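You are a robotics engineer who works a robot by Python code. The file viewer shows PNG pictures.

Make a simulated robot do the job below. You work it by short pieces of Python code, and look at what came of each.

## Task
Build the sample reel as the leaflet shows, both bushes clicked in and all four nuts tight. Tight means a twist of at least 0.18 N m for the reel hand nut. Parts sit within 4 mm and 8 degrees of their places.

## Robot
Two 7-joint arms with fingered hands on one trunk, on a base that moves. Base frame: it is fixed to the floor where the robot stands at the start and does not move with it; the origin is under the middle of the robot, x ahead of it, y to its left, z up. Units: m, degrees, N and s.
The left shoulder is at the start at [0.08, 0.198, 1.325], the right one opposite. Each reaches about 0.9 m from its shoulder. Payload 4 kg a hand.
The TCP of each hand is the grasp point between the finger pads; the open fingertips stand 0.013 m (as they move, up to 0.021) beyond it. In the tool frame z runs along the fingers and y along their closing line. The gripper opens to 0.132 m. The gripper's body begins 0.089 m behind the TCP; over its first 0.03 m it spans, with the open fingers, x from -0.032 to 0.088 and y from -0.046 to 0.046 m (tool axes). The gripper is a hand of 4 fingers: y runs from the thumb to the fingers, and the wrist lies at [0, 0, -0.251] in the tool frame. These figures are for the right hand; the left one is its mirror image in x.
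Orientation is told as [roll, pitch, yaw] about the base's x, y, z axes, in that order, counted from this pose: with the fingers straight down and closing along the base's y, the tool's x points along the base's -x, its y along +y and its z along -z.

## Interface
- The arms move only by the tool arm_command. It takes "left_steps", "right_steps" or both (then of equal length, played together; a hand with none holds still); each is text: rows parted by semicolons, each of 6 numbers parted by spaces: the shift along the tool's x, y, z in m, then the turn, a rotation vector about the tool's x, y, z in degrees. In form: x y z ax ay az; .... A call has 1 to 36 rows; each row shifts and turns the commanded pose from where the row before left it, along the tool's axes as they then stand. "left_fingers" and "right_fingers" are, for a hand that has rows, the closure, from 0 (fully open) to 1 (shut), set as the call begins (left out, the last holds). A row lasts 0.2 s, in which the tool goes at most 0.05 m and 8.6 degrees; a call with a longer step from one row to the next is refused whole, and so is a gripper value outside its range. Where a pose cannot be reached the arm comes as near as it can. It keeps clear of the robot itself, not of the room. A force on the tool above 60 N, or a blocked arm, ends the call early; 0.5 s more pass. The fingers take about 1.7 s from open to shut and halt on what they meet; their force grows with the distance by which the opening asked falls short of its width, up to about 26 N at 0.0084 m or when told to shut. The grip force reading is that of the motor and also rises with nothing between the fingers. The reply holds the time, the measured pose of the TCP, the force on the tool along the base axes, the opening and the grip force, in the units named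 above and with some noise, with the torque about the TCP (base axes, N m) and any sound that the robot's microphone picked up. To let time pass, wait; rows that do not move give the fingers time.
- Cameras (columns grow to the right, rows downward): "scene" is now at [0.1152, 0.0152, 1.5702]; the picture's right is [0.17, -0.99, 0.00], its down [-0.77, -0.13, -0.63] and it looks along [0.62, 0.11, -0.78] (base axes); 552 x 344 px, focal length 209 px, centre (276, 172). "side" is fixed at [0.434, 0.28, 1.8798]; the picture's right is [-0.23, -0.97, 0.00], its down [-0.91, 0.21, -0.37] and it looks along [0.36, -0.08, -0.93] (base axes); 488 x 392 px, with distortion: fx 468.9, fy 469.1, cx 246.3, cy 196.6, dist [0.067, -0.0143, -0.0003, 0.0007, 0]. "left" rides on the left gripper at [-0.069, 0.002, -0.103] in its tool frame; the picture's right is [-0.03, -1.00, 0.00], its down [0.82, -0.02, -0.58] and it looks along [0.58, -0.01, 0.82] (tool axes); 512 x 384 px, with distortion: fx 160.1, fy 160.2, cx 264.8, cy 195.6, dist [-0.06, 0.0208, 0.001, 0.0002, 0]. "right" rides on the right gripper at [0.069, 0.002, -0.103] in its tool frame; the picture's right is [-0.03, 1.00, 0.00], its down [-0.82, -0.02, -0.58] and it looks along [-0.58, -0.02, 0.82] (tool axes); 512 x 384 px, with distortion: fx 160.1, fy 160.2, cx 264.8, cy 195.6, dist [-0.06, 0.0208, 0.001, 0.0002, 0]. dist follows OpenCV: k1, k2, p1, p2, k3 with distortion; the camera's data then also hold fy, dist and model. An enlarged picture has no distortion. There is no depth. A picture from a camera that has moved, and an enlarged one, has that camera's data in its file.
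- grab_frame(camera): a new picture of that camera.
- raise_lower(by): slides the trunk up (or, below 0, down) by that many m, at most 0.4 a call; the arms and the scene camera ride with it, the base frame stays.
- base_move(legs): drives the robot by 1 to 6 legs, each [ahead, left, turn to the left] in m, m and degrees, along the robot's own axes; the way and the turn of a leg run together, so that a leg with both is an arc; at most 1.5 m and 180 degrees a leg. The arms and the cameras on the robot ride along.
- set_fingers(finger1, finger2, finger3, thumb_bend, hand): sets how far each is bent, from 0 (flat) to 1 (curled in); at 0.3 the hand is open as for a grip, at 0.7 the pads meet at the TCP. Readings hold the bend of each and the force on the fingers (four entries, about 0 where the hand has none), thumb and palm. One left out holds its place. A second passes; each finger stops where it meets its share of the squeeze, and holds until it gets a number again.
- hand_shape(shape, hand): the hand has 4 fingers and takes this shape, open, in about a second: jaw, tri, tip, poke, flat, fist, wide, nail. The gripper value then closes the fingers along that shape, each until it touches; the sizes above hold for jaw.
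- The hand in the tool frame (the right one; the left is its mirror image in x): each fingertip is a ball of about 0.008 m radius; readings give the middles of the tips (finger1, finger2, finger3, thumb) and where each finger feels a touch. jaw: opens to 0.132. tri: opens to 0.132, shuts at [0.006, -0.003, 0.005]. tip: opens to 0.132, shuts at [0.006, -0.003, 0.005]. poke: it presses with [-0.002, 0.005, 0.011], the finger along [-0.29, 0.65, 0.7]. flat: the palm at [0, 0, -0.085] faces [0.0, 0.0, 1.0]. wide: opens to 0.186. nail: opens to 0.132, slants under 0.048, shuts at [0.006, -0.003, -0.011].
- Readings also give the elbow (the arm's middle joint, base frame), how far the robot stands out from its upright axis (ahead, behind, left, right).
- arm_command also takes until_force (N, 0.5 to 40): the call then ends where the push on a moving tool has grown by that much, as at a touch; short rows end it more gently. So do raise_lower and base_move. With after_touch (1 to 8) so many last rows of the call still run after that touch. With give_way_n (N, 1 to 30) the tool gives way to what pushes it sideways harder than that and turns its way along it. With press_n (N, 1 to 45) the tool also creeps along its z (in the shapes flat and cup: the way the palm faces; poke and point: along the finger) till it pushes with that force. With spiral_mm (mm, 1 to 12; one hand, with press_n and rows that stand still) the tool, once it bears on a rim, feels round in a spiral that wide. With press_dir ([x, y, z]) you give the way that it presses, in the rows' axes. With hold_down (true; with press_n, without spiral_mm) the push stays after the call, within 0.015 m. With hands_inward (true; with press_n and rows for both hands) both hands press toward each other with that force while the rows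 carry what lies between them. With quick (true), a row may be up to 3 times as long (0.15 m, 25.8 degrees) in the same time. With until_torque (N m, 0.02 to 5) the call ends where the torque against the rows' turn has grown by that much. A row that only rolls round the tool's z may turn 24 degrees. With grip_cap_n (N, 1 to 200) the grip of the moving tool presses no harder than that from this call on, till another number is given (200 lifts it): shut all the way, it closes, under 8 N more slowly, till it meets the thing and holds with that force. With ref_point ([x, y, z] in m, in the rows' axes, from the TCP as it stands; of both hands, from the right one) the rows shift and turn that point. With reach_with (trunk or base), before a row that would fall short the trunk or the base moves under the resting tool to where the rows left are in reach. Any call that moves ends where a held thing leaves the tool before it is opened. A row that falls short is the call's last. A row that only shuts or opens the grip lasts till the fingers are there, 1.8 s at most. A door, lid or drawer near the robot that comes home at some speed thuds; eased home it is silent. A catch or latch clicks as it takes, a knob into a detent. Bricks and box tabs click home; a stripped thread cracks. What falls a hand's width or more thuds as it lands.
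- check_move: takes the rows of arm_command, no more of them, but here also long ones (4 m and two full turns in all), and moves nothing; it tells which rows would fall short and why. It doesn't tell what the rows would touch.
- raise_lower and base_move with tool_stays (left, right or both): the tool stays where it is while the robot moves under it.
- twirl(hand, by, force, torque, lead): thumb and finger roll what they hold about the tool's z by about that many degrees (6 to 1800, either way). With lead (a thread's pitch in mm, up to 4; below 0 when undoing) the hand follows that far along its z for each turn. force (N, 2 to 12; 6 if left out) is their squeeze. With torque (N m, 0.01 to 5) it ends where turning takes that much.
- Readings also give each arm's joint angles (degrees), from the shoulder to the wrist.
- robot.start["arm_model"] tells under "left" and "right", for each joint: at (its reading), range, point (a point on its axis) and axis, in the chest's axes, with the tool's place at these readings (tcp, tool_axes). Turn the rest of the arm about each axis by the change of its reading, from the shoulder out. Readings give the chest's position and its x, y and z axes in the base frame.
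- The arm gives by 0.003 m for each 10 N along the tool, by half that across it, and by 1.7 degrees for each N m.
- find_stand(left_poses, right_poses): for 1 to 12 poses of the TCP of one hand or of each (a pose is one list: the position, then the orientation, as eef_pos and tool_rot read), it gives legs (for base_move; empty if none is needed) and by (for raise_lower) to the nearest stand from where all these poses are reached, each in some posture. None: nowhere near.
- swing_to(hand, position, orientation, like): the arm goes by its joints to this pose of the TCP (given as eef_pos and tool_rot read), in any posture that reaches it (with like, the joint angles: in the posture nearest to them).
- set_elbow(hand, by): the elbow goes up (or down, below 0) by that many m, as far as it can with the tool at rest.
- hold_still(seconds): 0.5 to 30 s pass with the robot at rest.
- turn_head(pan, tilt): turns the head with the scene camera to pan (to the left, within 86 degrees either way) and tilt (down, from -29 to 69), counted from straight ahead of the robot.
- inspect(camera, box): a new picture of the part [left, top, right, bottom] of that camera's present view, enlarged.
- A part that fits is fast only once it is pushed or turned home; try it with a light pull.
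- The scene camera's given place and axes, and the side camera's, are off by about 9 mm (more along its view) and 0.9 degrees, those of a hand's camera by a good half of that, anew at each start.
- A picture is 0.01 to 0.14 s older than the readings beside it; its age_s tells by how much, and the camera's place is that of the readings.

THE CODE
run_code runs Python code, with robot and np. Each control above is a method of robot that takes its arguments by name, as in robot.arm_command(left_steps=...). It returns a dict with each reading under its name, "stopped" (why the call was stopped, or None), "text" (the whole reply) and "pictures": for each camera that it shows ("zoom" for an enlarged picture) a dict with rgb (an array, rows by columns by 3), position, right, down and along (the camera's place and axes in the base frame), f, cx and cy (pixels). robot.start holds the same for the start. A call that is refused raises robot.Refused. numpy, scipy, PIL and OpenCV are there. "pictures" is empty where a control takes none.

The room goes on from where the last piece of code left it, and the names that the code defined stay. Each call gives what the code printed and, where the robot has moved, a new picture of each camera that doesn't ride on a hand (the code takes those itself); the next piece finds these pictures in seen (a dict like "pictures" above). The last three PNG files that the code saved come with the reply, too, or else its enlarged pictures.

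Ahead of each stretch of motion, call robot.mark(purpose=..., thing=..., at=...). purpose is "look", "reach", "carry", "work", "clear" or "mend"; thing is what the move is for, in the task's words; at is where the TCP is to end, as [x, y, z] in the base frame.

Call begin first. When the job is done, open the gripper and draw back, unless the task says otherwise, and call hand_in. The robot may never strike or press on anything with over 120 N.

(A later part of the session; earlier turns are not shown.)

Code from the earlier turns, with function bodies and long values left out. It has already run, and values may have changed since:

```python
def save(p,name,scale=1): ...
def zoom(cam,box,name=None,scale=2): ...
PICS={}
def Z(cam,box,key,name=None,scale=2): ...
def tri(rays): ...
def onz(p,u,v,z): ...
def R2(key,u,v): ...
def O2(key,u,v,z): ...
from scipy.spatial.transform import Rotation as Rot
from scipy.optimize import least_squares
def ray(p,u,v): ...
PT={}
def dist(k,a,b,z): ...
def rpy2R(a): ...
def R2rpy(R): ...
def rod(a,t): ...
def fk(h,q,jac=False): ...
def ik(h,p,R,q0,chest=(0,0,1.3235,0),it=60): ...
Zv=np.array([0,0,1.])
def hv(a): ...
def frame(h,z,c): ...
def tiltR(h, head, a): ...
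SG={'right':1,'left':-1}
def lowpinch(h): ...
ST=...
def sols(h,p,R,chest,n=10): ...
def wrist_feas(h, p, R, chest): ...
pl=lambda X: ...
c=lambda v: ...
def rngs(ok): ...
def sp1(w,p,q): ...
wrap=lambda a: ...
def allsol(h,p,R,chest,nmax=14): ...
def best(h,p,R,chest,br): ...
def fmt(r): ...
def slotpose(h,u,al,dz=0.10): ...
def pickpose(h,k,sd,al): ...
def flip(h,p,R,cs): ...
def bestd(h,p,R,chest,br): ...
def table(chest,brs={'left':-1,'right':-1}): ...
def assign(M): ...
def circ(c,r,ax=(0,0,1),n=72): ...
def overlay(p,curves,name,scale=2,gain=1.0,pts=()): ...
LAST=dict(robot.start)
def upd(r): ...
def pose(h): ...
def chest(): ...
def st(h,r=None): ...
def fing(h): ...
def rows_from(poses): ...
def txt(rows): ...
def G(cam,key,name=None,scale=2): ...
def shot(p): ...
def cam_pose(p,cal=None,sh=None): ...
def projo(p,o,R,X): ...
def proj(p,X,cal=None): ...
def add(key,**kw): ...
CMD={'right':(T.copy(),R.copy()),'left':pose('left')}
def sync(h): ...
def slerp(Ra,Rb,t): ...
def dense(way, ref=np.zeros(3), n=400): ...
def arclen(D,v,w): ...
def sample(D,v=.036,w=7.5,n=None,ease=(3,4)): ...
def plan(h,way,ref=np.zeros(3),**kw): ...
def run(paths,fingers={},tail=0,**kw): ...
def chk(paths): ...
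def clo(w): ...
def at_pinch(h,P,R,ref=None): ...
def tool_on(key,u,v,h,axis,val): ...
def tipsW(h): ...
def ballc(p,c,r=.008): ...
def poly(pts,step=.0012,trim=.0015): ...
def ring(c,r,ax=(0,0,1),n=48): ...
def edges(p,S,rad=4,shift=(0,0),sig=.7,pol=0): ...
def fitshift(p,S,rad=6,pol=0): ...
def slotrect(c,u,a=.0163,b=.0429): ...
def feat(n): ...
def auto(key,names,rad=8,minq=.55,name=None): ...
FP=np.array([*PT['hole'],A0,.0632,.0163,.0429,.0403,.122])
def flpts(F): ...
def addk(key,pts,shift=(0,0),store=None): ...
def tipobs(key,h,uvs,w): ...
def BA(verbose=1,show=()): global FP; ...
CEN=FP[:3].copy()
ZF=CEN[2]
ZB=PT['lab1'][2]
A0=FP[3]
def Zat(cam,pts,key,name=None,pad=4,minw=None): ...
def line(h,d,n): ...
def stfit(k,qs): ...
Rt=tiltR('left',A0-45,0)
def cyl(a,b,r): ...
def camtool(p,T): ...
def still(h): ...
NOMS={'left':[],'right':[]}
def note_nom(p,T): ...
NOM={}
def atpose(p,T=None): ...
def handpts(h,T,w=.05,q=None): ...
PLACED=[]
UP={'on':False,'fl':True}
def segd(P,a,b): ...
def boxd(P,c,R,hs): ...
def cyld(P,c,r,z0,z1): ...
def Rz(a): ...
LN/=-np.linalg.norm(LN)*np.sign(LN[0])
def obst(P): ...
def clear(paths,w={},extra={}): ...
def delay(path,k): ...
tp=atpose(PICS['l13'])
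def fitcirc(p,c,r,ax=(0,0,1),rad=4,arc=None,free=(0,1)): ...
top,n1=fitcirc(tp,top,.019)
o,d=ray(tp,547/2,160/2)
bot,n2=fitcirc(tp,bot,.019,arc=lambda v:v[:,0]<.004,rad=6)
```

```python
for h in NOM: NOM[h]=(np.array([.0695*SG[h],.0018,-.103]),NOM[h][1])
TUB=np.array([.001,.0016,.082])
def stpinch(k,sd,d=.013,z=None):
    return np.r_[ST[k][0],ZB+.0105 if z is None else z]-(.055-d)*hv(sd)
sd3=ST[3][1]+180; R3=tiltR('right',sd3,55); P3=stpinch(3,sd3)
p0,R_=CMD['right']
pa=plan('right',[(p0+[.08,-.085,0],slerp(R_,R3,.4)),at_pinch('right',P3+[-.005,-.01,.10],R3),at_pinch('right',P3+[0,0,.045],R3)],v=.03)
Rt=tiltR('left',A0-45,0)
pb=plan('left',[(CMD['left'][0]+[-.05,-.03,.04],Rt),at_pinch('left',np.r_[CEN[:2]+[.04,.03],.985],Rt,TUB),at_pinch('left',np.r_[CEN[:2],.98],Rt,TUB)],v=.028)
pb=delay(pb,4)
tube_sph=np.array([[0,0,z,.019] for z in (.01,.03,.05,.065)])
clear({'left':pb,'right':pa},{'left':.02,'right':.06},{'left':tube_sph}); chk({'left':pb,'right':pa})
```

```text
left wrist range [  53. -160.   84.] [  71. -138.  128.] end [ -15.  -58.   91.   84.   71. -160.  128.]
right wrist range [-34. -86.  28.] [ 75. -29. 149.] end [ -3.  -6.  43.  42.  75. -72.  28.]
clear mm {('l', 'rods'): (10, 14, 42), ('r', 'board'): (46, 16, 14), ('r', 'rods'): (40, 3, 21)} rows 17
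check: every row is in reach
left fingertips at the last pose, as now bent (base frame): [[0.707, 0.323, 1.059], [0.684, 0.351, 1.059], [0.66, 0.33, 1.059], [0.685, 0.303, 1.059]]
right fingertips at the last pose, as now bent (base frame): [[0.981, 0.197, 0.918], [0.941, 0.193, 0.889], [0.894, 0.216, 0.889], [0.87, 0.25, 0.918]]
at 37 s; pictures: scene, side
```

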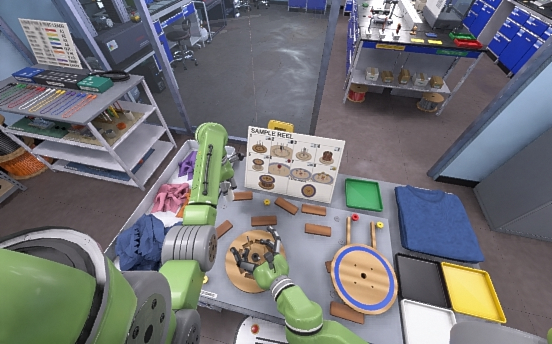

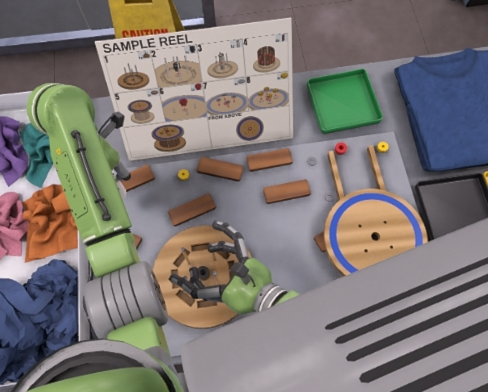

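```python
e0=hv(A0)
way=[at_pinch('left',np.r_[(CEN+.125*e0+.045*hv(A0+90))[:2],.935],Rt,TUB),at_pinch('left',np.r_[(CEN+.075*e0)[:2],.935],Rt,TUB),at_pinch('left',np.r_[(CEN+.035*e0)[:2],.933],Rt,TUB),at_pinch('left',np.r_[CEN[:2],.922],Rt,TUB),at_pinch('left',np.r_[CEN[:2],.903],Rt,TUB),at_pinch('left',np.r_[CEN[:2],.876],Rt,TUB)]
pb=delay(plan('left',way,v=.02,ease=(3,6)),3)
clear({'left':pb,'right':pa},{'left':.02,'right':.06},{'left':tube_sph}); chk({'left':pb,'right':pa})
print([np.round((p_+R_@TUB-CEN)*1e3).astype(int).tolist() for p_,R_ in pb])
```

```text
left wrist range [  47. -148.   84.] [  60. -130.  116.] end [ -15.  -54.   76.   82.   47. -130.  104.]
right wrist range [-34. -86.  28.] [ 75. -29. 149.] end [ -3.  -6.  43.  42.  75. -72.  28.]
clear mm {('l', 'board'): (42, 24, 42), ('l', 'rods'): (4, 24, 8), ('l', 'base'): (26, 24, 42), ('r', 'board'): (46, 16, 14), ('r', 'rods'): (40, 3, 21)} rows 24
check: every row is in reach
left fingertips at the last pose, as now bent (base frame): [[0.707, 0.323, 0.955], [0.684, 0.35, 0.955], [0.66, 0.329, 0.955], [0.685, 0.302, 0.955]]
right fingertips at the last pose, as now bent (base frame): [[0.981, 0.197, 0.918], [0.941, 0.193, 0.889], [0.894, 0.216, 0.889], [0.87, 0.25, 0.918]]
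[[196, 148, 84], [196, 148, 84], [196, 148, 84], [196, 148, 84], [195, 145, 84], [191, 136, 84], [184, 121, 85], [175, 104, 85], [165, 87, 86], [155, 70, 86], [143, 54, 87], [130, 39, 87], [117, 25, 87], [103, 10, 87], [88, -1, 87], [69, -5, 87], [49, -4, 86], [30, -2, 84], [11, -1, 80], [0, 0, 69], [0, 0, 54], [0, 0, 43], [0, 0, 34], [0, 0, 29], [0, 0, 28]]
at 37 s; pictures: scene, side
```

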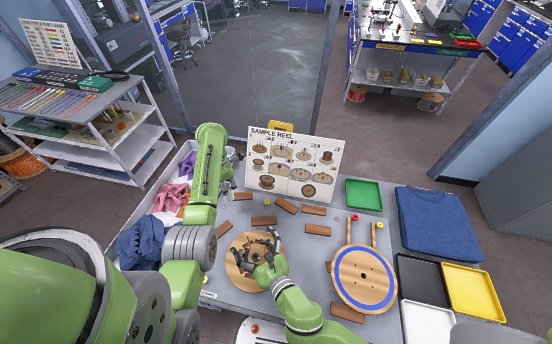

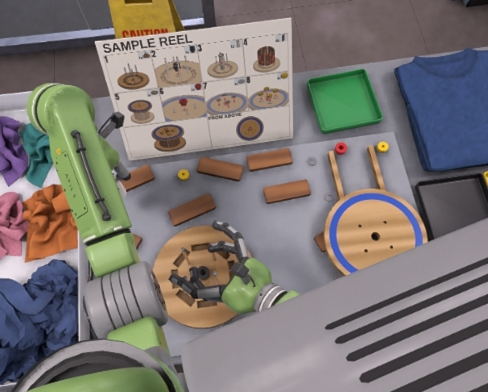

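```python
robot.mark(purpose='carry',thing='tube',at=pb[-1][0].tolist())
r=run({'left':pb,'right':pa},{'right':clo(.058)}); fing('left'); fing('right'); print(LAST['right_shape'])
def Zh(h,pts,key,name=None,pad=6,minw=None,blend=True):
    p=Zat(h,pts,key,name,pad,minw)
    if blend:
        Tm=pose(h); Tc=CMD[h]; o,R=NOM[h]; R0_=np.array([p['right'],p['down'],p['along']]).T; U,_,Vt=np.linalg.svd(R0_); Rp=U@Vt@R.T; pp=p['position']-Rp@o
        T=((pp+Tm[0]+Tc[0])/3,slerp(slerp(Rp,Tm[1],.5),Tc[1],1/3)); p=atpose(p,T); p['T']=T; PICS[key]=p
    return p
p=Zh('left',np.vstack([circ(CEN,.075,n=8),circ(CEN+[0,0,.1],.02,n=8)]),'l14'); T=p['T']; tb=T[0]+T[1]@TUB
slotcurves=lambda: [np.array(slotrect(CEN+FP[4]*hv(A0+45*i),A0+45*i,FP[5],FP[6])) for i in range(8)]
overlay(p,[circ(tb,.0188),circ(CEN+[0,0,.018],.0145),circ(CEN,.0145)]+slotcurves(),'a.png',gain=1.3)
p=Zh('right',circ(CEN+[0,0,.03],.05,n=8),'r14'); overlay(p,[circ(tb,.0188),circ(CEN+[0,0,.018],.0145),circ(CEN,.0145)],'b.png',gain=1.3)
p=Zat('scene',circ(CEN+[0,0,.03],.05,n=8),'h14'); overlay(p,[circ(tb,.0188),circ(CEN+[0,0,.018],.0145),circ(CEN,.0145)],'c.png',gain=1.3)
```

```text
left t 42.0 pos [0.6819, 0.3258, 0.9581] rot [-0.3, 0.0, -49.0] F [1.1, 0.2, -0.3] M [-0.03, -0.04, -0.02] w 0.0168 gf 12.1 q [-15.9, -56.9, 80.6, 78.5, 45.8, -127.9, 102.9] stopped: None
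   err mm [-1.177 -0.542  0.1  ] deg [-0.197   0.2262 -0.1015] rows 24
right t 42.0 pos [0.9197, 0.2099, 0.9069] rot [0.1, 55.0, -115.5] F [0.5, 0.0, -1.5] M [0.0, 0.01, 0.03] w 0.057 gf 0.1 q [-3.0, -2.9, 32.5, 54.9, 74.7, -75.1, 33.2] stopped: None
   err mm [-0.0798  1.7633  1.7454] deg [-0.0247 -0.0517  0.0181] rows 24
TEXT: ["left joints allow a turn about the tool's z of: [300.0, -70.0]", "right joints allow a turn about the tool's z of: [160.0, -210.0]"]
left tips [[-0.0188, 0.0159, 0.0038], [0.0172, 0.0173, 0.004], [0.0183, -0.0133, 0.004], [-0.0185, -0.0119, 0.0041]] ff [10.4, 10.7, 10.3, 0.1, 10.6, 0.0] bend [0.66, 0.65, 0.67, 0.66] [('left_touch', [[-0.0153, 0.0127, 0.0041], [0.0152, 0.0126, 0.0036], [0.0151, -0.0093, 0.0038], [-0.014, -0.0095, 0.0042]])]
right tips [[0.018, 0.037, 0.0044], [-0.0176, 0.0368, 0.0049], [-0.018, -0.0364, 0.0057], [0.0179, -0.0373, 0.0065]] ff [0.0, 0.0, 0.1, 0.1, 0.0, 0.0] bend [0.53, 0.52, 0.52, 0.53] [('right_touch', [None, [-0.0182, 0.0148, 0.0049], [-0.0187, -0.0137, 0.0041], None])]
jaw
at 42 s; pictures: scene, side, a.png, b.png, c.png
```

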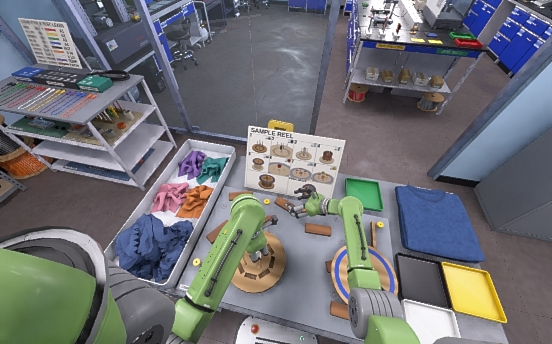

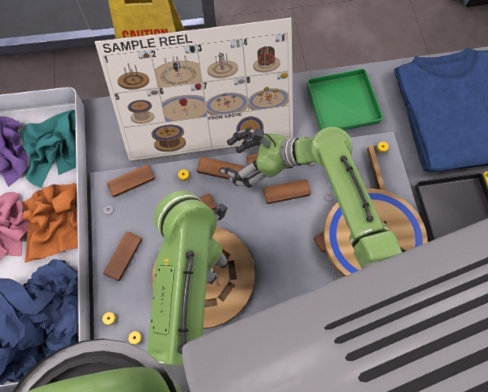

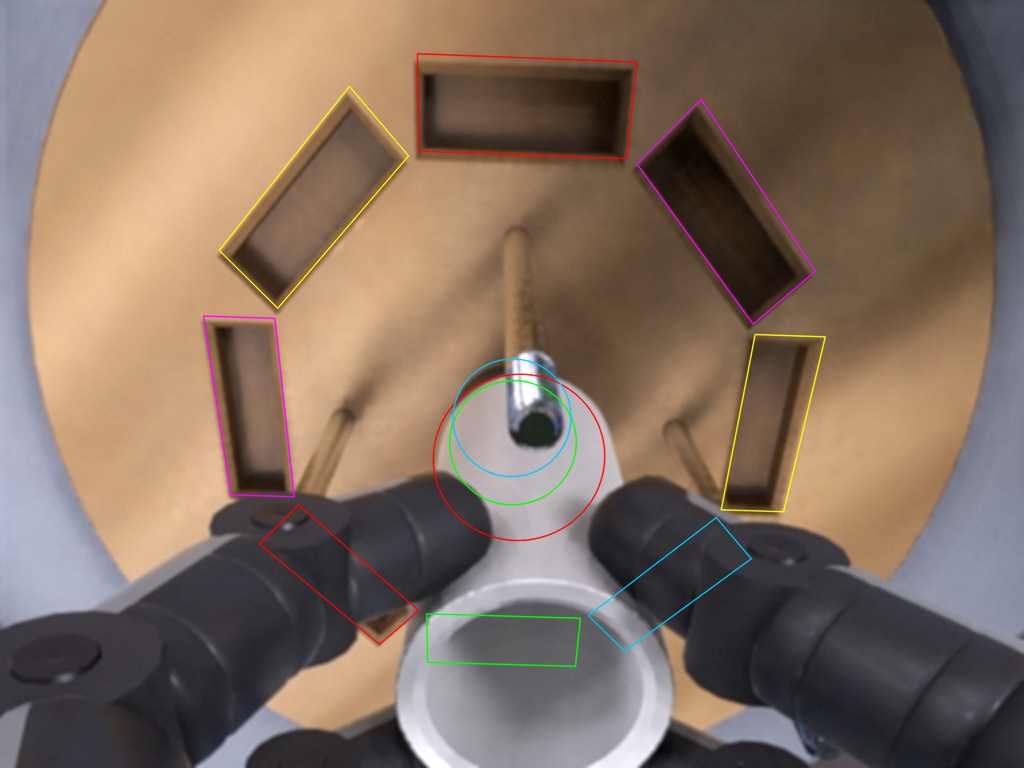

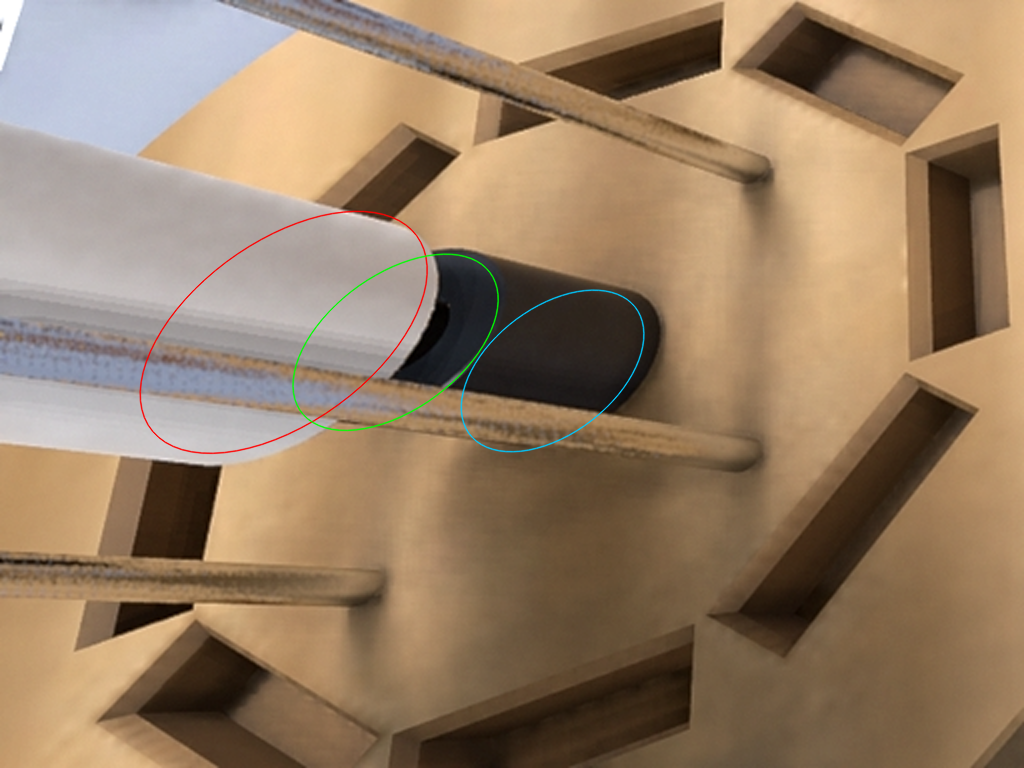

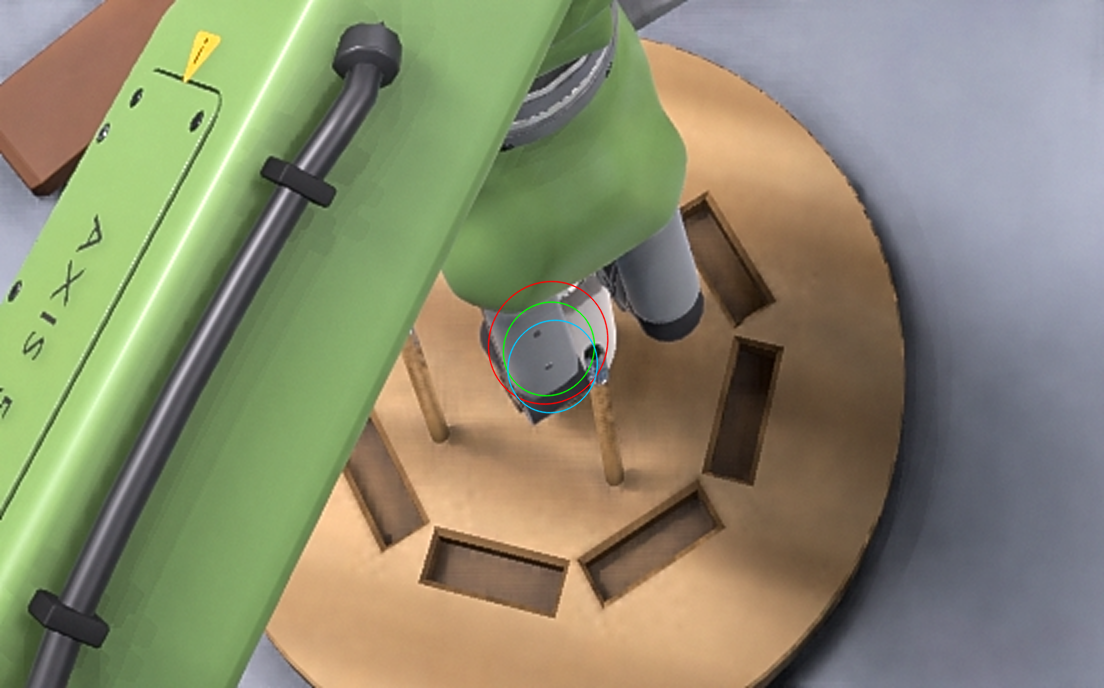

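```python
def cylsil(p,a,b,r):
    o,_=cam_pose(p); ax=(b-a)/np.linalg.norm(b-a); v=o-a; v-=ax*(v@ax); D=np.linalg.norm(v); v/=D; w=np.cross(ax,v); ca=r/D; sa=np.sqrt(1-ca*ca)
    return [np.array([a+r*(ca*v+s*sa*w),b+r*(ca*v+s*sa*w)]) for s in (1,-1)]
for dx in [np.array([-.0012,-.0009,-.0012])]:
    t2=tb+dx; print((t2-CEN)*1e3)
    overlay(PICS['l14'],[circ(t2,.0188)]+cylsil(PICS['l14'],t2,t2+[0,0,.088],.0188)+[circ(t2+[0,0,.0888],.0188)],'a.png',gain=1.3)
    overlay(PICS['r14'],[circ(t2,.0188)]+cylsil(PICS['r14'],t2,t2+[0,0,.088],.0188)+slotcurves(),'b.png',gain=1.3)
p=Zh('right',[stpinch(3,sd3,0)+.035*hv(sd3+90),stpinch(3,sd3,0)-.035*hv(sd3+90),stpinch(3,sd3,.11)+.035*hv(sd3+90),stpinch(3,sd3,.11)-.035*hv(sd3+90)],'r14s')
def stcurves(c,s,n):
    # c centre, s long axis, n face normal (toward the viewer's side)
    t=np.cross(n,s); L,l,W,w_,H,h_=.055,.051,.0198,.0178,.00525,.00325
    top=[c+n*H+s*a*l+t*b*W for a,b in((1,1),(1,-1),(-1,-1),(-1,1),(1,1))]
    ends=[np.array([c+n*H+s*a*l+t*W,c+n*h_+s*a*L+t*w_,c+n*h_+s*a*L-t*w_,c+n*H+s*a*l-t*W]) for a in(1,-1)]
    return [np.array(top)]+ends
def stlying(k): return stcurves(np.r_[ST[k][0],ZB+.00525],hv(ST[k][1]),Zv)
overlay(p,stlying(3),'c.png',gain=1.2)
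```

```text
[-2.2033 -1.5751 26.8857]
at 42 s; pictures: a.png, b.png, c.png
```

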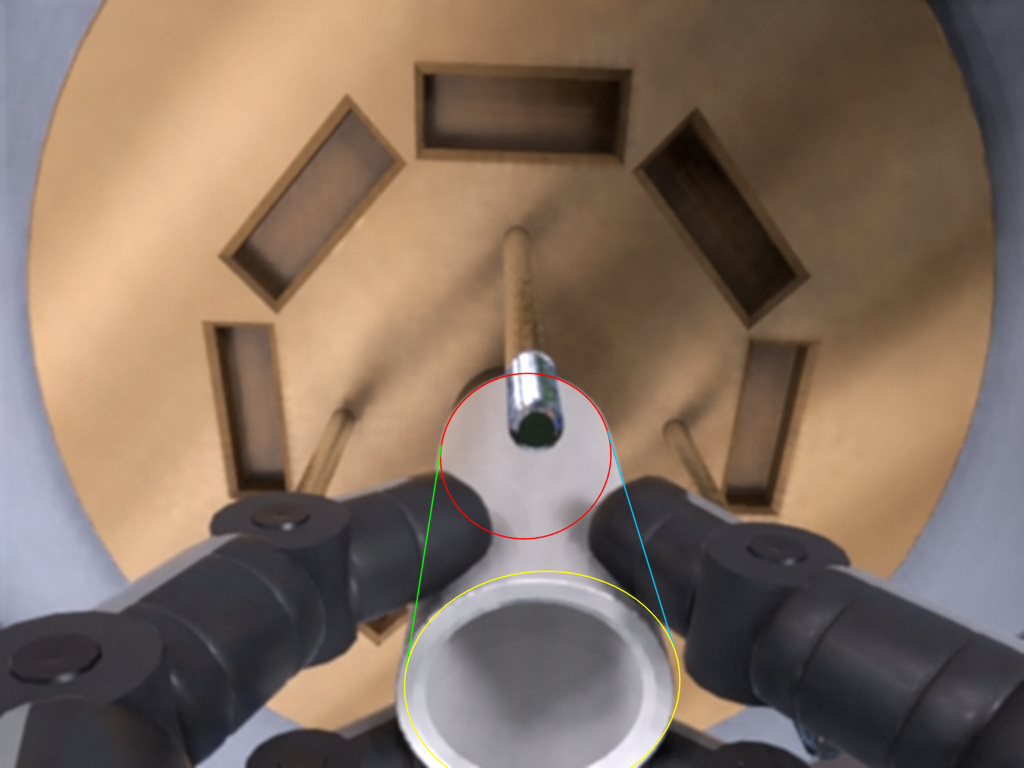

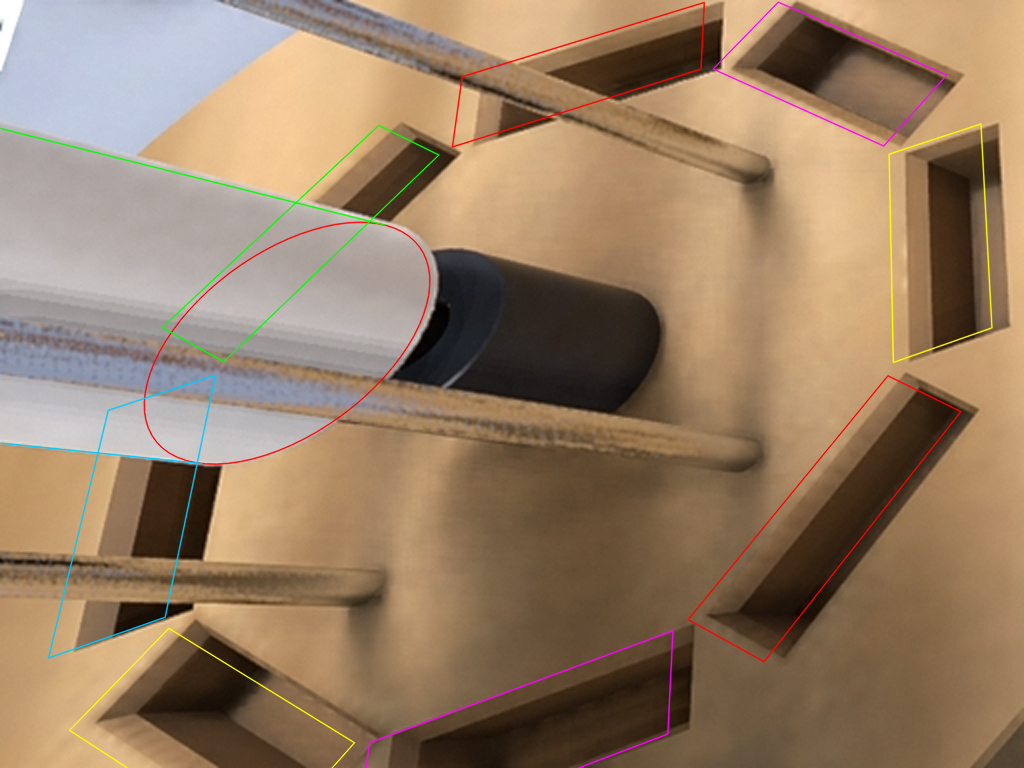

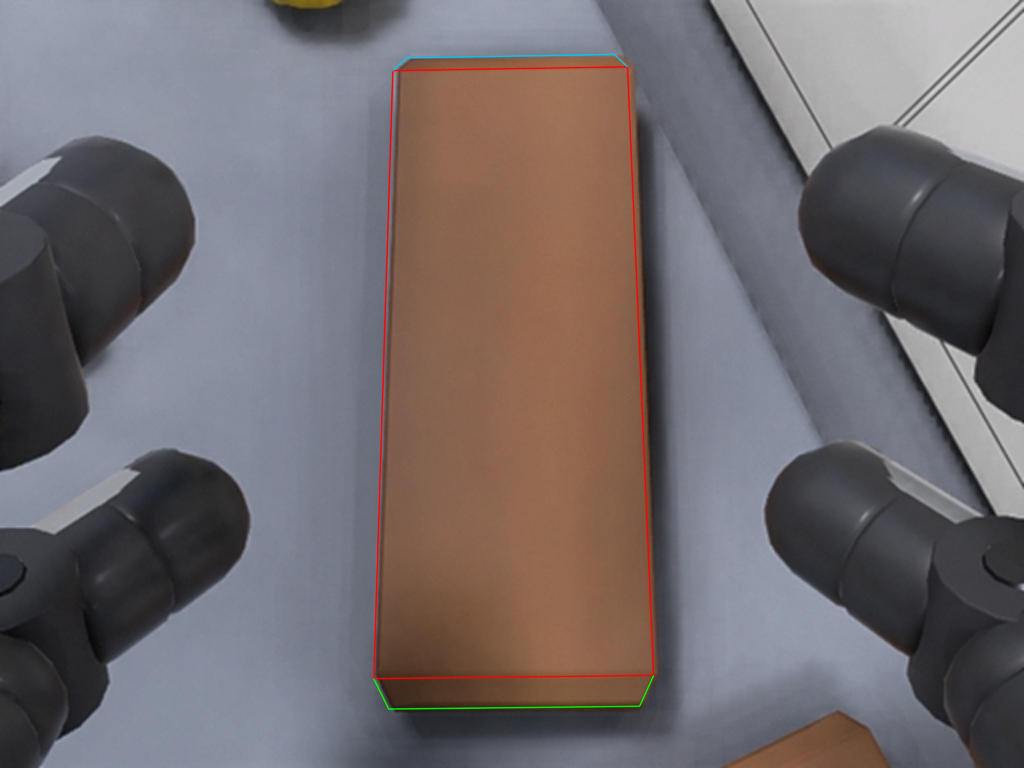

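```python
p0,R_=CMD['left']
pb=[CMD['left']]+[(p0+[.0021,.0013,-z],R_) for z in (.003,.0065,.010,.014,.018,.022,.025,.028,.030)]
robot.mark(purpose='carry',thing='tube',at=pb[-1][0].tolist())
r=run({'left':pb},until_force=4); fing('left')
p=Zat('right',circ(CEN+[0,0,.03],.05,n=8),'r15','a.png')
```

```text
left t 44.3 pos [0.6842, 0.3269, 0.9304] rot [-0.3, 0.1, -49.0] F [-0.6, 0.9, -0.7] M [0.01, 0.04, -0.02] w 0.0159 gf 8.5 q [-15.6, -53.9, 75.9, 76.8, 42.5, -122.6, 99.3] stopped: None
   err mm [-0.977 -0.742  2.4  ] deg [-0.1216  0.2919 -0.1012] rows 9
TEXT: ["left joints allow a turn about the tool's z of: [290.0, -80.0]"]
left tips [[-0.0188, 0.0159, 0.0038], [0.0172, 0.0173, 0.004], [0.0178, -0.0148, 0.0036], [-0.0178, -0.0136, 0.0049]] ff [7.4, 8.6, 8.6, 0.1, 7.9, 0.0] bend [0.66, 0.65, 0.66, 0.66] [('left_touch', [[-0.0139, 0.011, 0.0037], [0.0151, 0.0129, 0.0033], [0.0151, -0.0106, 0.0045], [-0.0162, -0.0107, 0.0053]])]
at 44 s; pictures: scene, side, a.png
```

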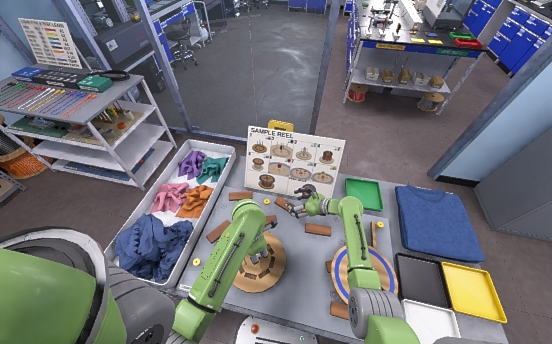

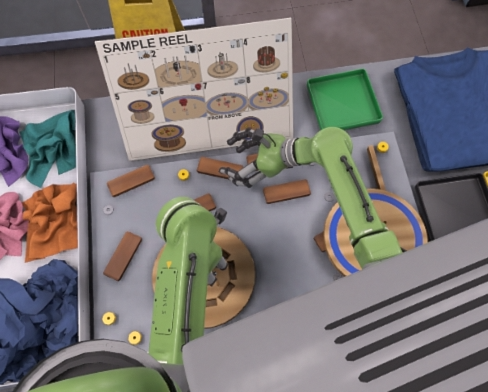

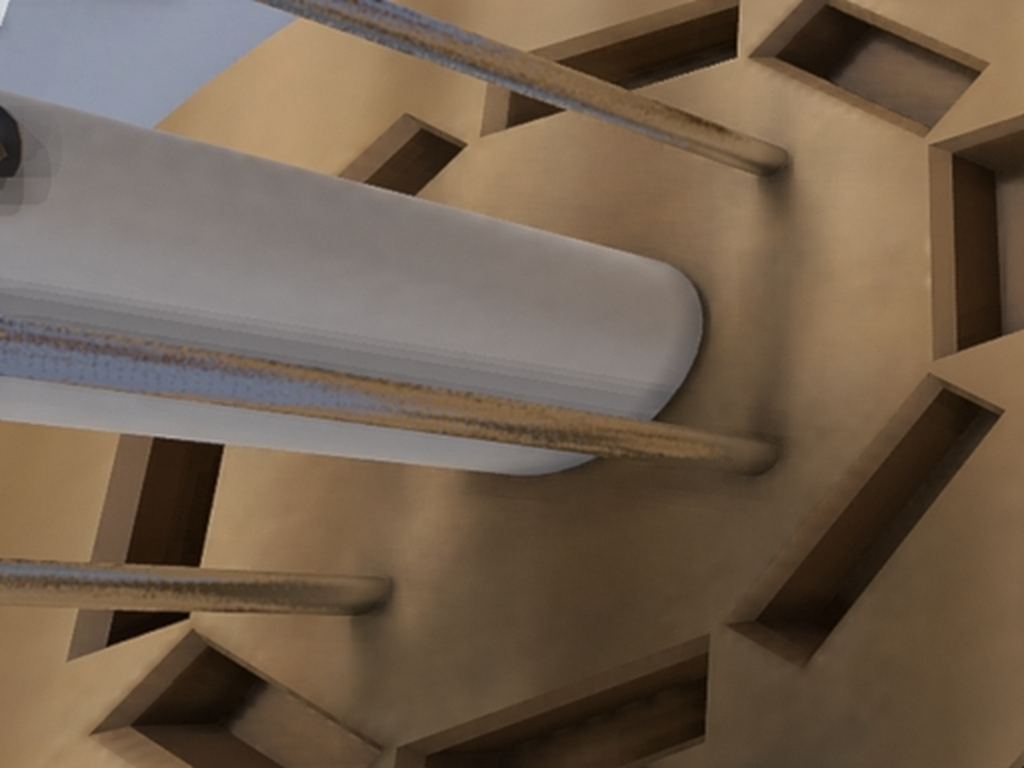

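```python
print(LAST['text'][:600]); print([k for k in r.keys() if not k.startswith(('left','right'))])
def fitcam(key,pts,shift=(0,0),named={},F=None,sig=(.002,.004)):
    # refit this picture's camera place from base-flange corners; returns shift of the camera
    st_={}; 
    if pts: addk(key,pts,shift,st_)
    D=flpts(FP); X=np.array([D[n] for n in st_ for o in st_[n]]+[PT[n] for n in named]); U=np.array([o[1:] for n in st_ for o in st_[n]]+list(named.values()),float)
    p=PICS[key]; o,R=cam_pose(p)
    f=lambda x:np.r_[((projo(p,o+x[:3],Rot.from_rotvec(x[3:]).as_matrix()@R,X)*2-U)/1.5).ravel(),x[:3]/sig[0],x[3:]/sig[1]]
    s=least_squares(f,np.zeros(6),loss='soft_l1',x_scale=1e-3); x=s.x; dR=Rot.from_rotvec(x[3:]).as_matrix()
    q={k:v for k,v in p.items() if k!='_R0'}; R0_=np.array([p['right'],p['down'],p['along']]).T
    q['position']=o+x[:3]-dR@(o-p['position']); q['right'],q['down'],q['along']=(dR@R0_).T
    if 'T' in p: q['T']=(o+x[:3]+dR@(p['T'][0]-o),dR@p['T'][1]); print('  tool shift',(q['T'][0]-p['T'][0])*1e3)
    print('  cam shift mm',x[:3]*1e3,'deg',np.degrees(x[3:]),'rms px',np.sqrt(np.mean(s.fun[:-6]**2))*1.5); PICS[key+'f']=q; return q
q=fitcam('r15',[(409,114),(467,145),(482,135),(748,56),(925,134),(989,65),(928,146),(933,361),(931,373),(1003,411),(804,665),(728,625),(710,635),(707,739),(397,747),(191,630),(90,734),(68,660),(119,436)],(10,0))
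overlay(q,[circ(CEN,.0188)]+cylsil(q,CEN,CEN+[0,0,.088],.0188)+slotcurves(),'a.png',gain=1.3)
```

```text
clock: 44.3
left_eef_pos: [0.6842, 0.3269, 0.9304]
left_tool_rot: [-0.3, 0.1, -49.0]
left_contact_force: [-0.6, 0.9, -0.7]
left_moment: [0.01, 0.04, -0.02]
left_grip_width: 0.0159
left_gripper_force: 8.5
left_shape: jaw
left_bend: [0.66, 0.65, 0.66, 0.66]
left_finger forces: [7.4, 8.6, 8.6, 0.1, 7.9, 0.0]
left_fingertips: [[-0.0188, 0.0159, 0.0038], [0.0172, 0.0173, 0.004], [0.0178, -0.0148, 0.0036], [-0.0178, -0.0136, 0.0049]]
left_touch: [[-0.0139, 0.011, 0.0037], [0.0151, 0.0129, 0.0033], [0.0151, -0.0106, 0.0045], [-0.0162, -0.0107, 0.0053]]
left_joint angles: [-15.6, -53.9, 75.9, 76.8, 42
['stopped', 'text', 'clock', 'trunk travel left (down, up)', 'robot x, y, heading', 'stands out', 'chest position', 'chest axes', 'head pan, tilt', 'pictures']
r15 [('k31', 11), ('k32', 7), ('k23', 9), ('k13', 6), ('k12', 8), ('k11', 5), ('k03', 4), ('k02', 5), ('k02', 8), ('k70', 6), ('k71', 12), ('k72', 11), ('k72', 8), ('k60', 14), ('k62', 12), ('k52', 11), ('k51', 13), ('k40', 12), ('k41', 23)]
  cam shift mm [-1.6361  0.1115  0.8446] deg [-0.0336 -0.05    0.1078] rms px 6.460888241481294
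at 44 s; pictures: a.png
```

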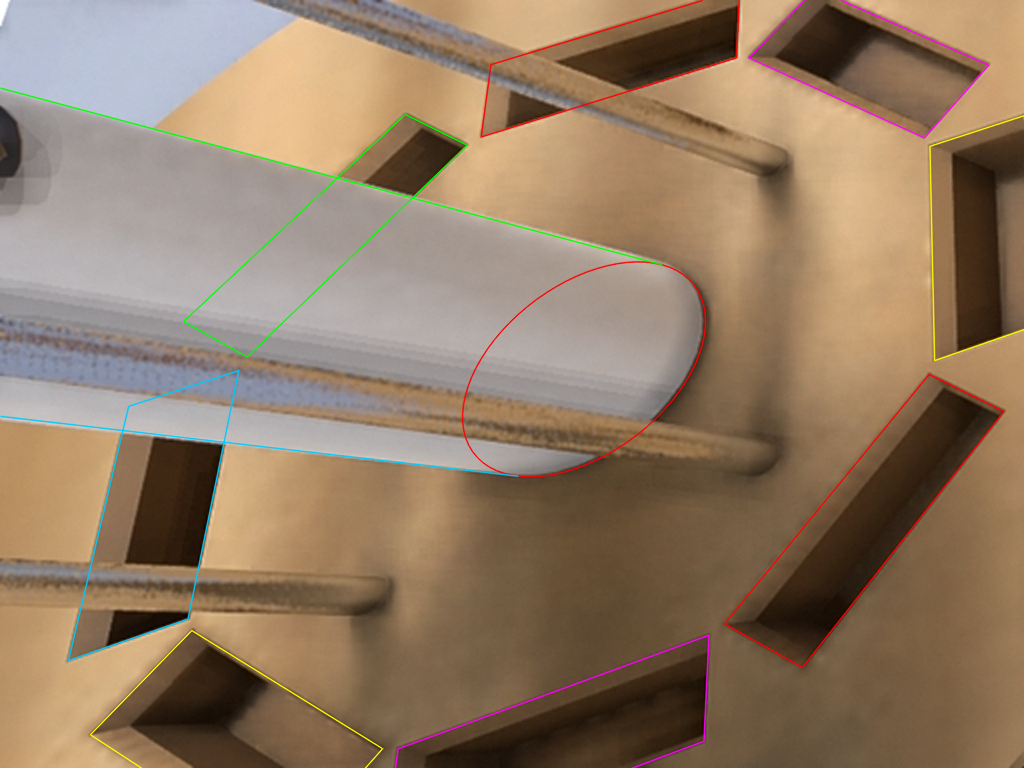

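```python
CMD['left']=(np.r_[CMD['left'][0][:2]+[-.0005,-.0004],0.9302],CMD['left'][1])
ST[1]=((0.9515,0.4581),-75.4); ST[3]=((0.9355,0.2402),-115.6)
sd1=ST[1][1]; R1=tiltR('left',sd1,27); P1=stpinch(1,sd1)
p0,R_=CMD['left']
way=[(p0+[0,0,.03],R_),(p0+[0,0,.068],R_),(p0+[.07,.045,.085],slerp(R_,R1,.2)),at_pinch('left',P1+[-.02,-.015,.10],R1),at_pinch('left',P1+[0,0,.05],R1)]
pb=delay(plan('left',way,v=.028),2)
P3=stpinch(3,sd3)
pa=plan('right',[at_pinch('right',P3+[0,0,.004],R3)],v=.01)
clear({'left':pb,'right':pa},{'left':.045,'right':.058}); chk({'left':pb,'right':pa})
```

```text
left wrist range [  43. -146.   23.] [  67. -105.  111.] end [  22.   24.   35.   23.   60. -105.   23.]
right wrist range [ 75. -74.  21.] [ 77. -68.  31.] end [ -3.   0.  35.  38.  77. -68.  21.]
clear mm {('l', 'rods'): (3, 0, 8), ('l', 'bin'): (38, 21, 2), ('r', 'board'): (5, 8, 14), ('r', 'leaf'): (46, 8, 15)} rows 21
check: every row is in reach
left fingertips at the last pose, as now bent (base frame): [[0.964, 0.471, 0.908], [0.957, 0.502, 0.891], [0.926, 0.494, 0.891], [0.935, 0.463, 0.907]]
right fingertips at the last pose, as now bent (base frame): [[0.96, 0.207, 0.877], [0.951, 0.188, 0.848], [0.885, 0.221, 0.847], [0.893, 0.24, 0.877]]
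at 44 s; pictures: scene, side
```

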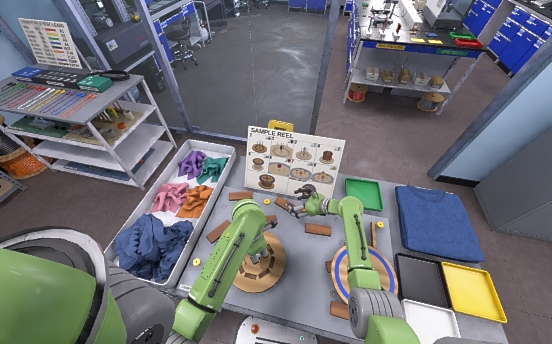

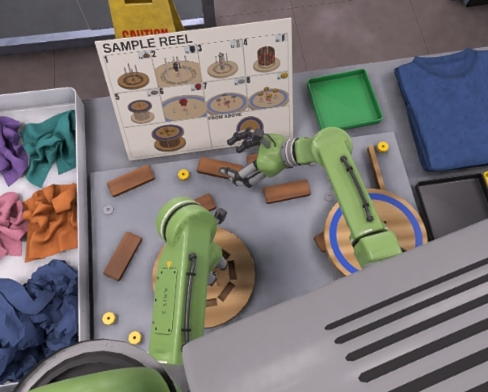

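```python
robot.mark(purpose='clear',thing='tube',at=pb[-1][0].tolist())
r=run({'left':pb,'right':pa},{'left':clo(.058)})
def stbox(k,sd): return [stpinch(k,sd,a)+b*hv(sd+90) for a in(-.005,.115) for b in(.035,-.035)]
p=Zh('right',stbox(3,sd3),'r16'); overlay(p,stlying(3),'a.png',gain=1.2)
p=Zh('left',stbox(1,sd1),'l16'); overlay(p,stlying(1),'b.png',gain=1.2)
p=Zat('scene',circ(CEN+[0,0,.05],.085,n=8),'h16'); overlay(p,slotcurves()+[circ(CEN+[0,0,.0888],.0188)],'c.png')
```

```text
left t 49.7 pos [0.9444, 0.4863, 0.903] rot [-0.1, -27.2, -75.4] F [0.2, 0.2, -0.8] M [0.03, 0.04, 0.01] w 0.0578 gf 0.0 q [22.2, 23.3, 29.3, 33.9, 62.3, -109.7, 27.1] stopped: None
   err mm [ 0.0164  0.8798 -2.1688] deg [-0.216   0.0357 -0.0456] rows 21
right t 49.7 pos [0.9201, 0.21, 0.8643] rot [0.0, 55.1, -115.5] F [-1.1, -0.7, -0.5] M [0.02, 0.01, 0.0] w 0.057 gf 0.0 q [-3.0, 1.0, 27.7, 48.6, 76.2, -70.1, 24.7] stopped: None
   err mm [0.0563 2.0598 0.1454] deg [ 0.0902 -0.0431  0.1   ] rows 21
TEXT: ["left joints allow a turn about the tool's z of: [200.0, -150.0]", "right joints allow a turn about the tool's z of: [160.0, -200.0]"]
at 50 s; pictures: scene, side, a.png, b.png, c.png
```

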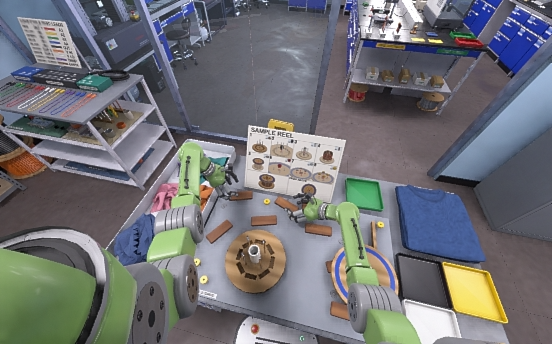

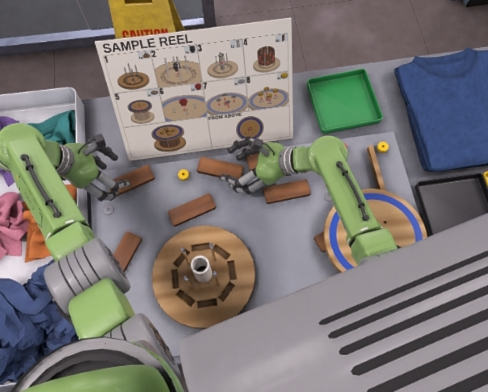

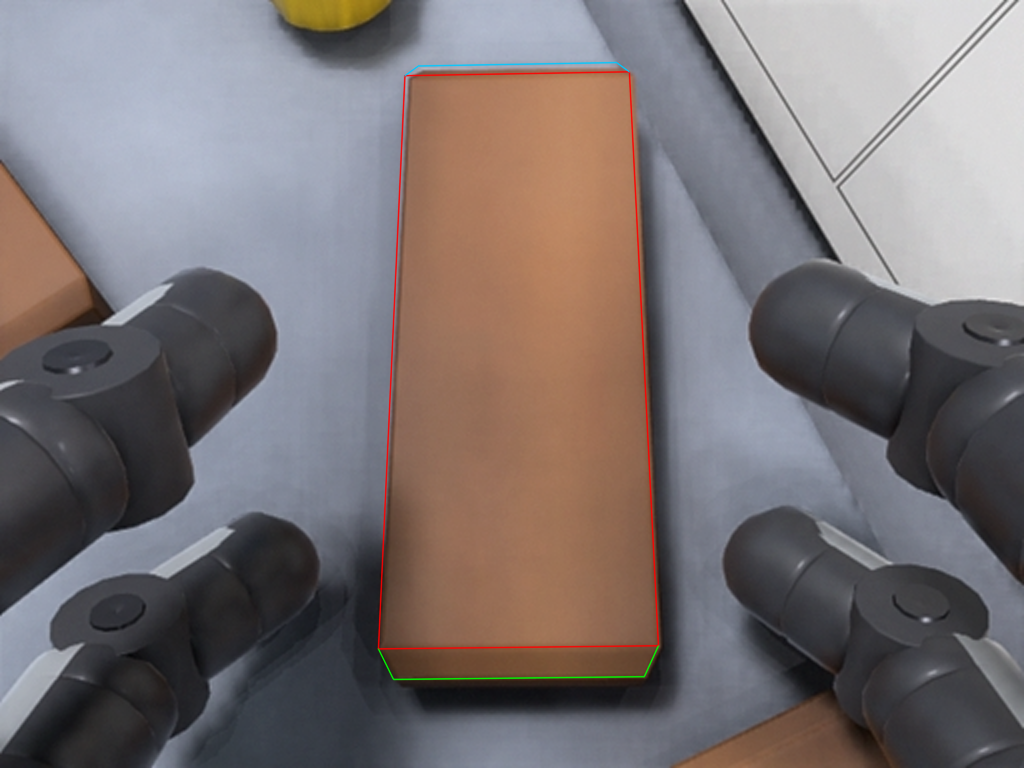

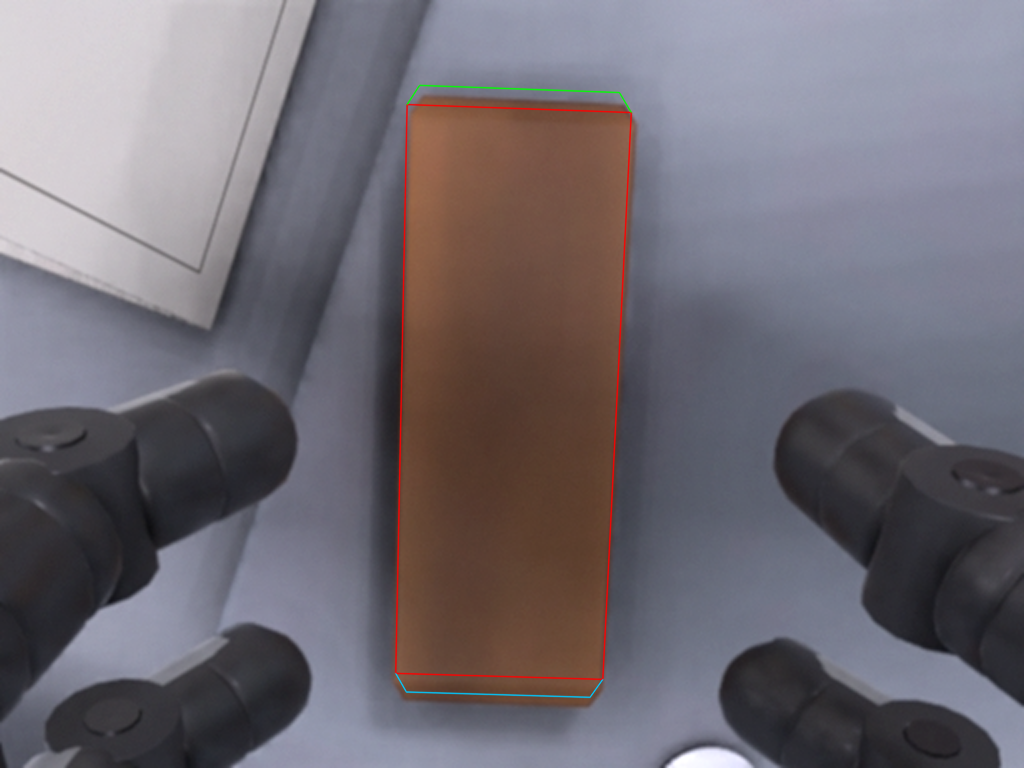

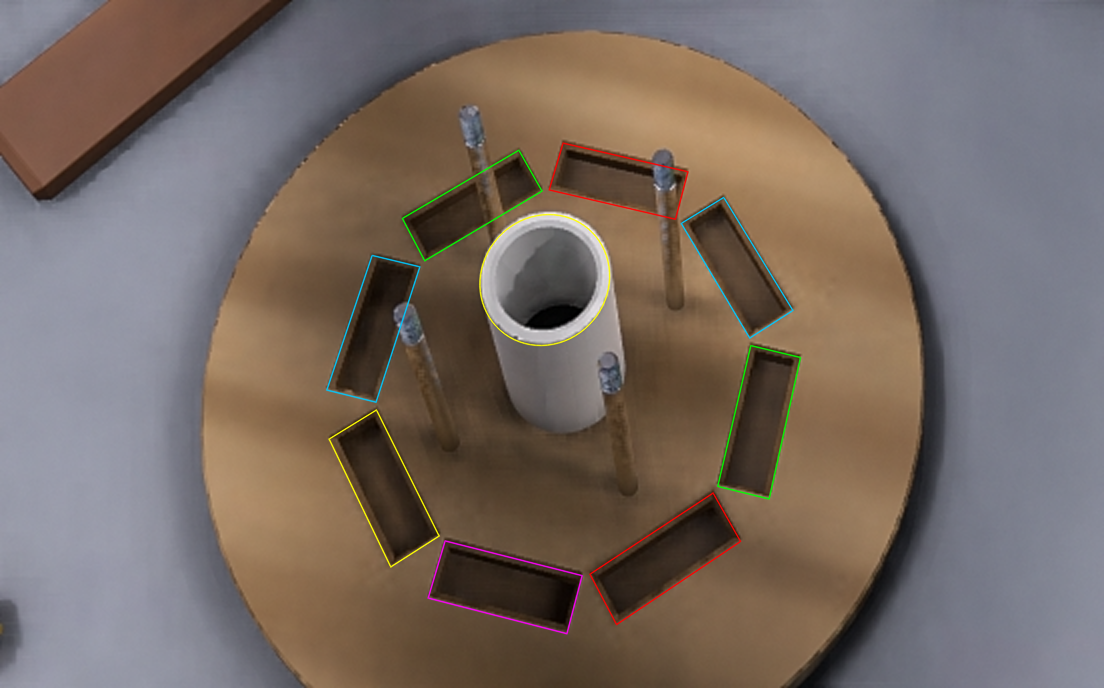

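```python
CMD['left']=(CMD['left'][0]+[0,.0005,-.002],CMD['left'][1])
CMD['right']=(CMD['right'][0]+[0,.0016,.0006],CMD['right'][1])
def nudge(h,g=.3):
    Tm=pose(h); CMD[h]=(CMD[h][0]+g*(Tm[0]-CMD[h][0]),slerp(CMD[h][1],Tm[1],g))
pa=line('right',[0,-.0008,-.008],4)
robot.mark(purpose='reach',thing='stave',at=pa[-1][0].tolist())
r=run({'right':pa},until_force=2); fing('right')
print([ (t[2]-ZB)*1e3 for t in tipsW('right')])
```

```text
right t 51.3 pos [0.9199, 0.2094, 0.8596] rot [0.0, 55.1, -115.5] F [0.1, 0.4, -0.3] M [0.02, -0.01, -0.04] w 0.0572 gf 0.0 q [-3.0, 1.9, 26.7, 47.6, 76.5, -69.4, 23.4] stopped: stopped in row 4 (right hand): the force on the tool changed by as much as was asked; the commanded pose now lies on the row's line, as far along as the tool got
   err mm [-0.1437  0.6598  2.8454] deg [ 0.0902 -0.0431  0.1   ] rows 4
TEXT: ["right joints allow a turn about the tool's z of: [160.0, -200.0]", "stopped in row 4 (right hand): the force on the tool changed by as much as was asked; the commanded pose now lies on the row's line, as far along as the tool got"]
right tips [[0.018, 0.037, 0.0044], [-0.0176, 0.0368, 0.0049], [-0.018, -0.0364, 0.0057], [0.0179, -0.0373, 0.0065]] ff [0.1, 0.1, 0.1, 0.0, 0.0, 0.0] bend [0.53, 0.53, 0.52, 0.53] [('right_touch', [None, [-0.0182, 0.0148, 0.0049], [-0.0187, -0.0137, 0.0041], None])]
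[np.float64(39.803313017831464), np.float64(10.319833300002411), np.float64(9.534055850896506), np.float64(38.51979149600848)]
at 51 s; pictures: scene, side
```

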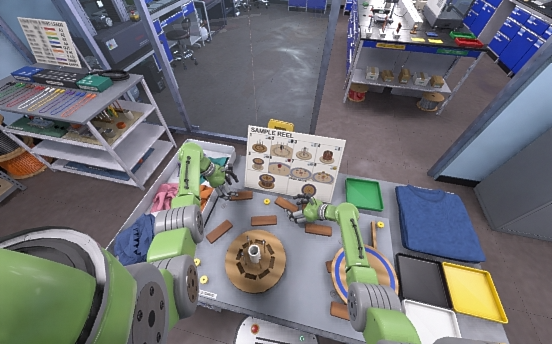

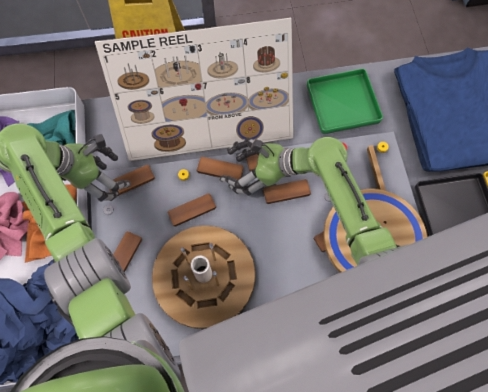

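```python
CMD['right']=(np.array([0.9200,0.2091,0.8594]),R3)
robot.mark(purpose='reach',thing='stave',at=CMD['right'][0].tolist())
r=run({'right':still('right')},{'right':clo(.026)},tail=2); fing('right')
p=Zh('right',stbox(3,sd3),'r17'); overlay(p,stlying(3),'a.png',gain=1.2)
```

```text
right t 53.2 pos [0.9202, 0.2088, 0.8607] rot [0.0, 55.1, -115.5] F [-0.2, -0.8, 1.4] M [-0.03, 0.04, -0.03] w 0.0258 gf 0.1 q [-2.9, 1.9, 26.8, 47.7, 76.4, -69.5, 23.5] stopped: None
   err mm [ 0.2 -0.3  1.3] deg [ 0.0902 -0.0431  0.1   ] rows 3
TEXT: ["right joints allow a turn about the tool's z of: [160.0, -200.0]"]
right tips [[0.0178, 0.021, 0.005], [-0.0178, 0.0263, 0.0072], [-0.0178, -0.026, 0.007], [0.0184, -0.0202, 0.0056]] ff [0.0, 6.0, 6.2, 0.1, 0.1, 0.0] bend [0.62, 0.59, 0.59, 0.62] [('right_touch', [None, [-0.0182, 0.0197, 0.0077], [-0.0193, -0.0197, 0.008], None])]
at 53 s; pictures: scene, side, a.png
```

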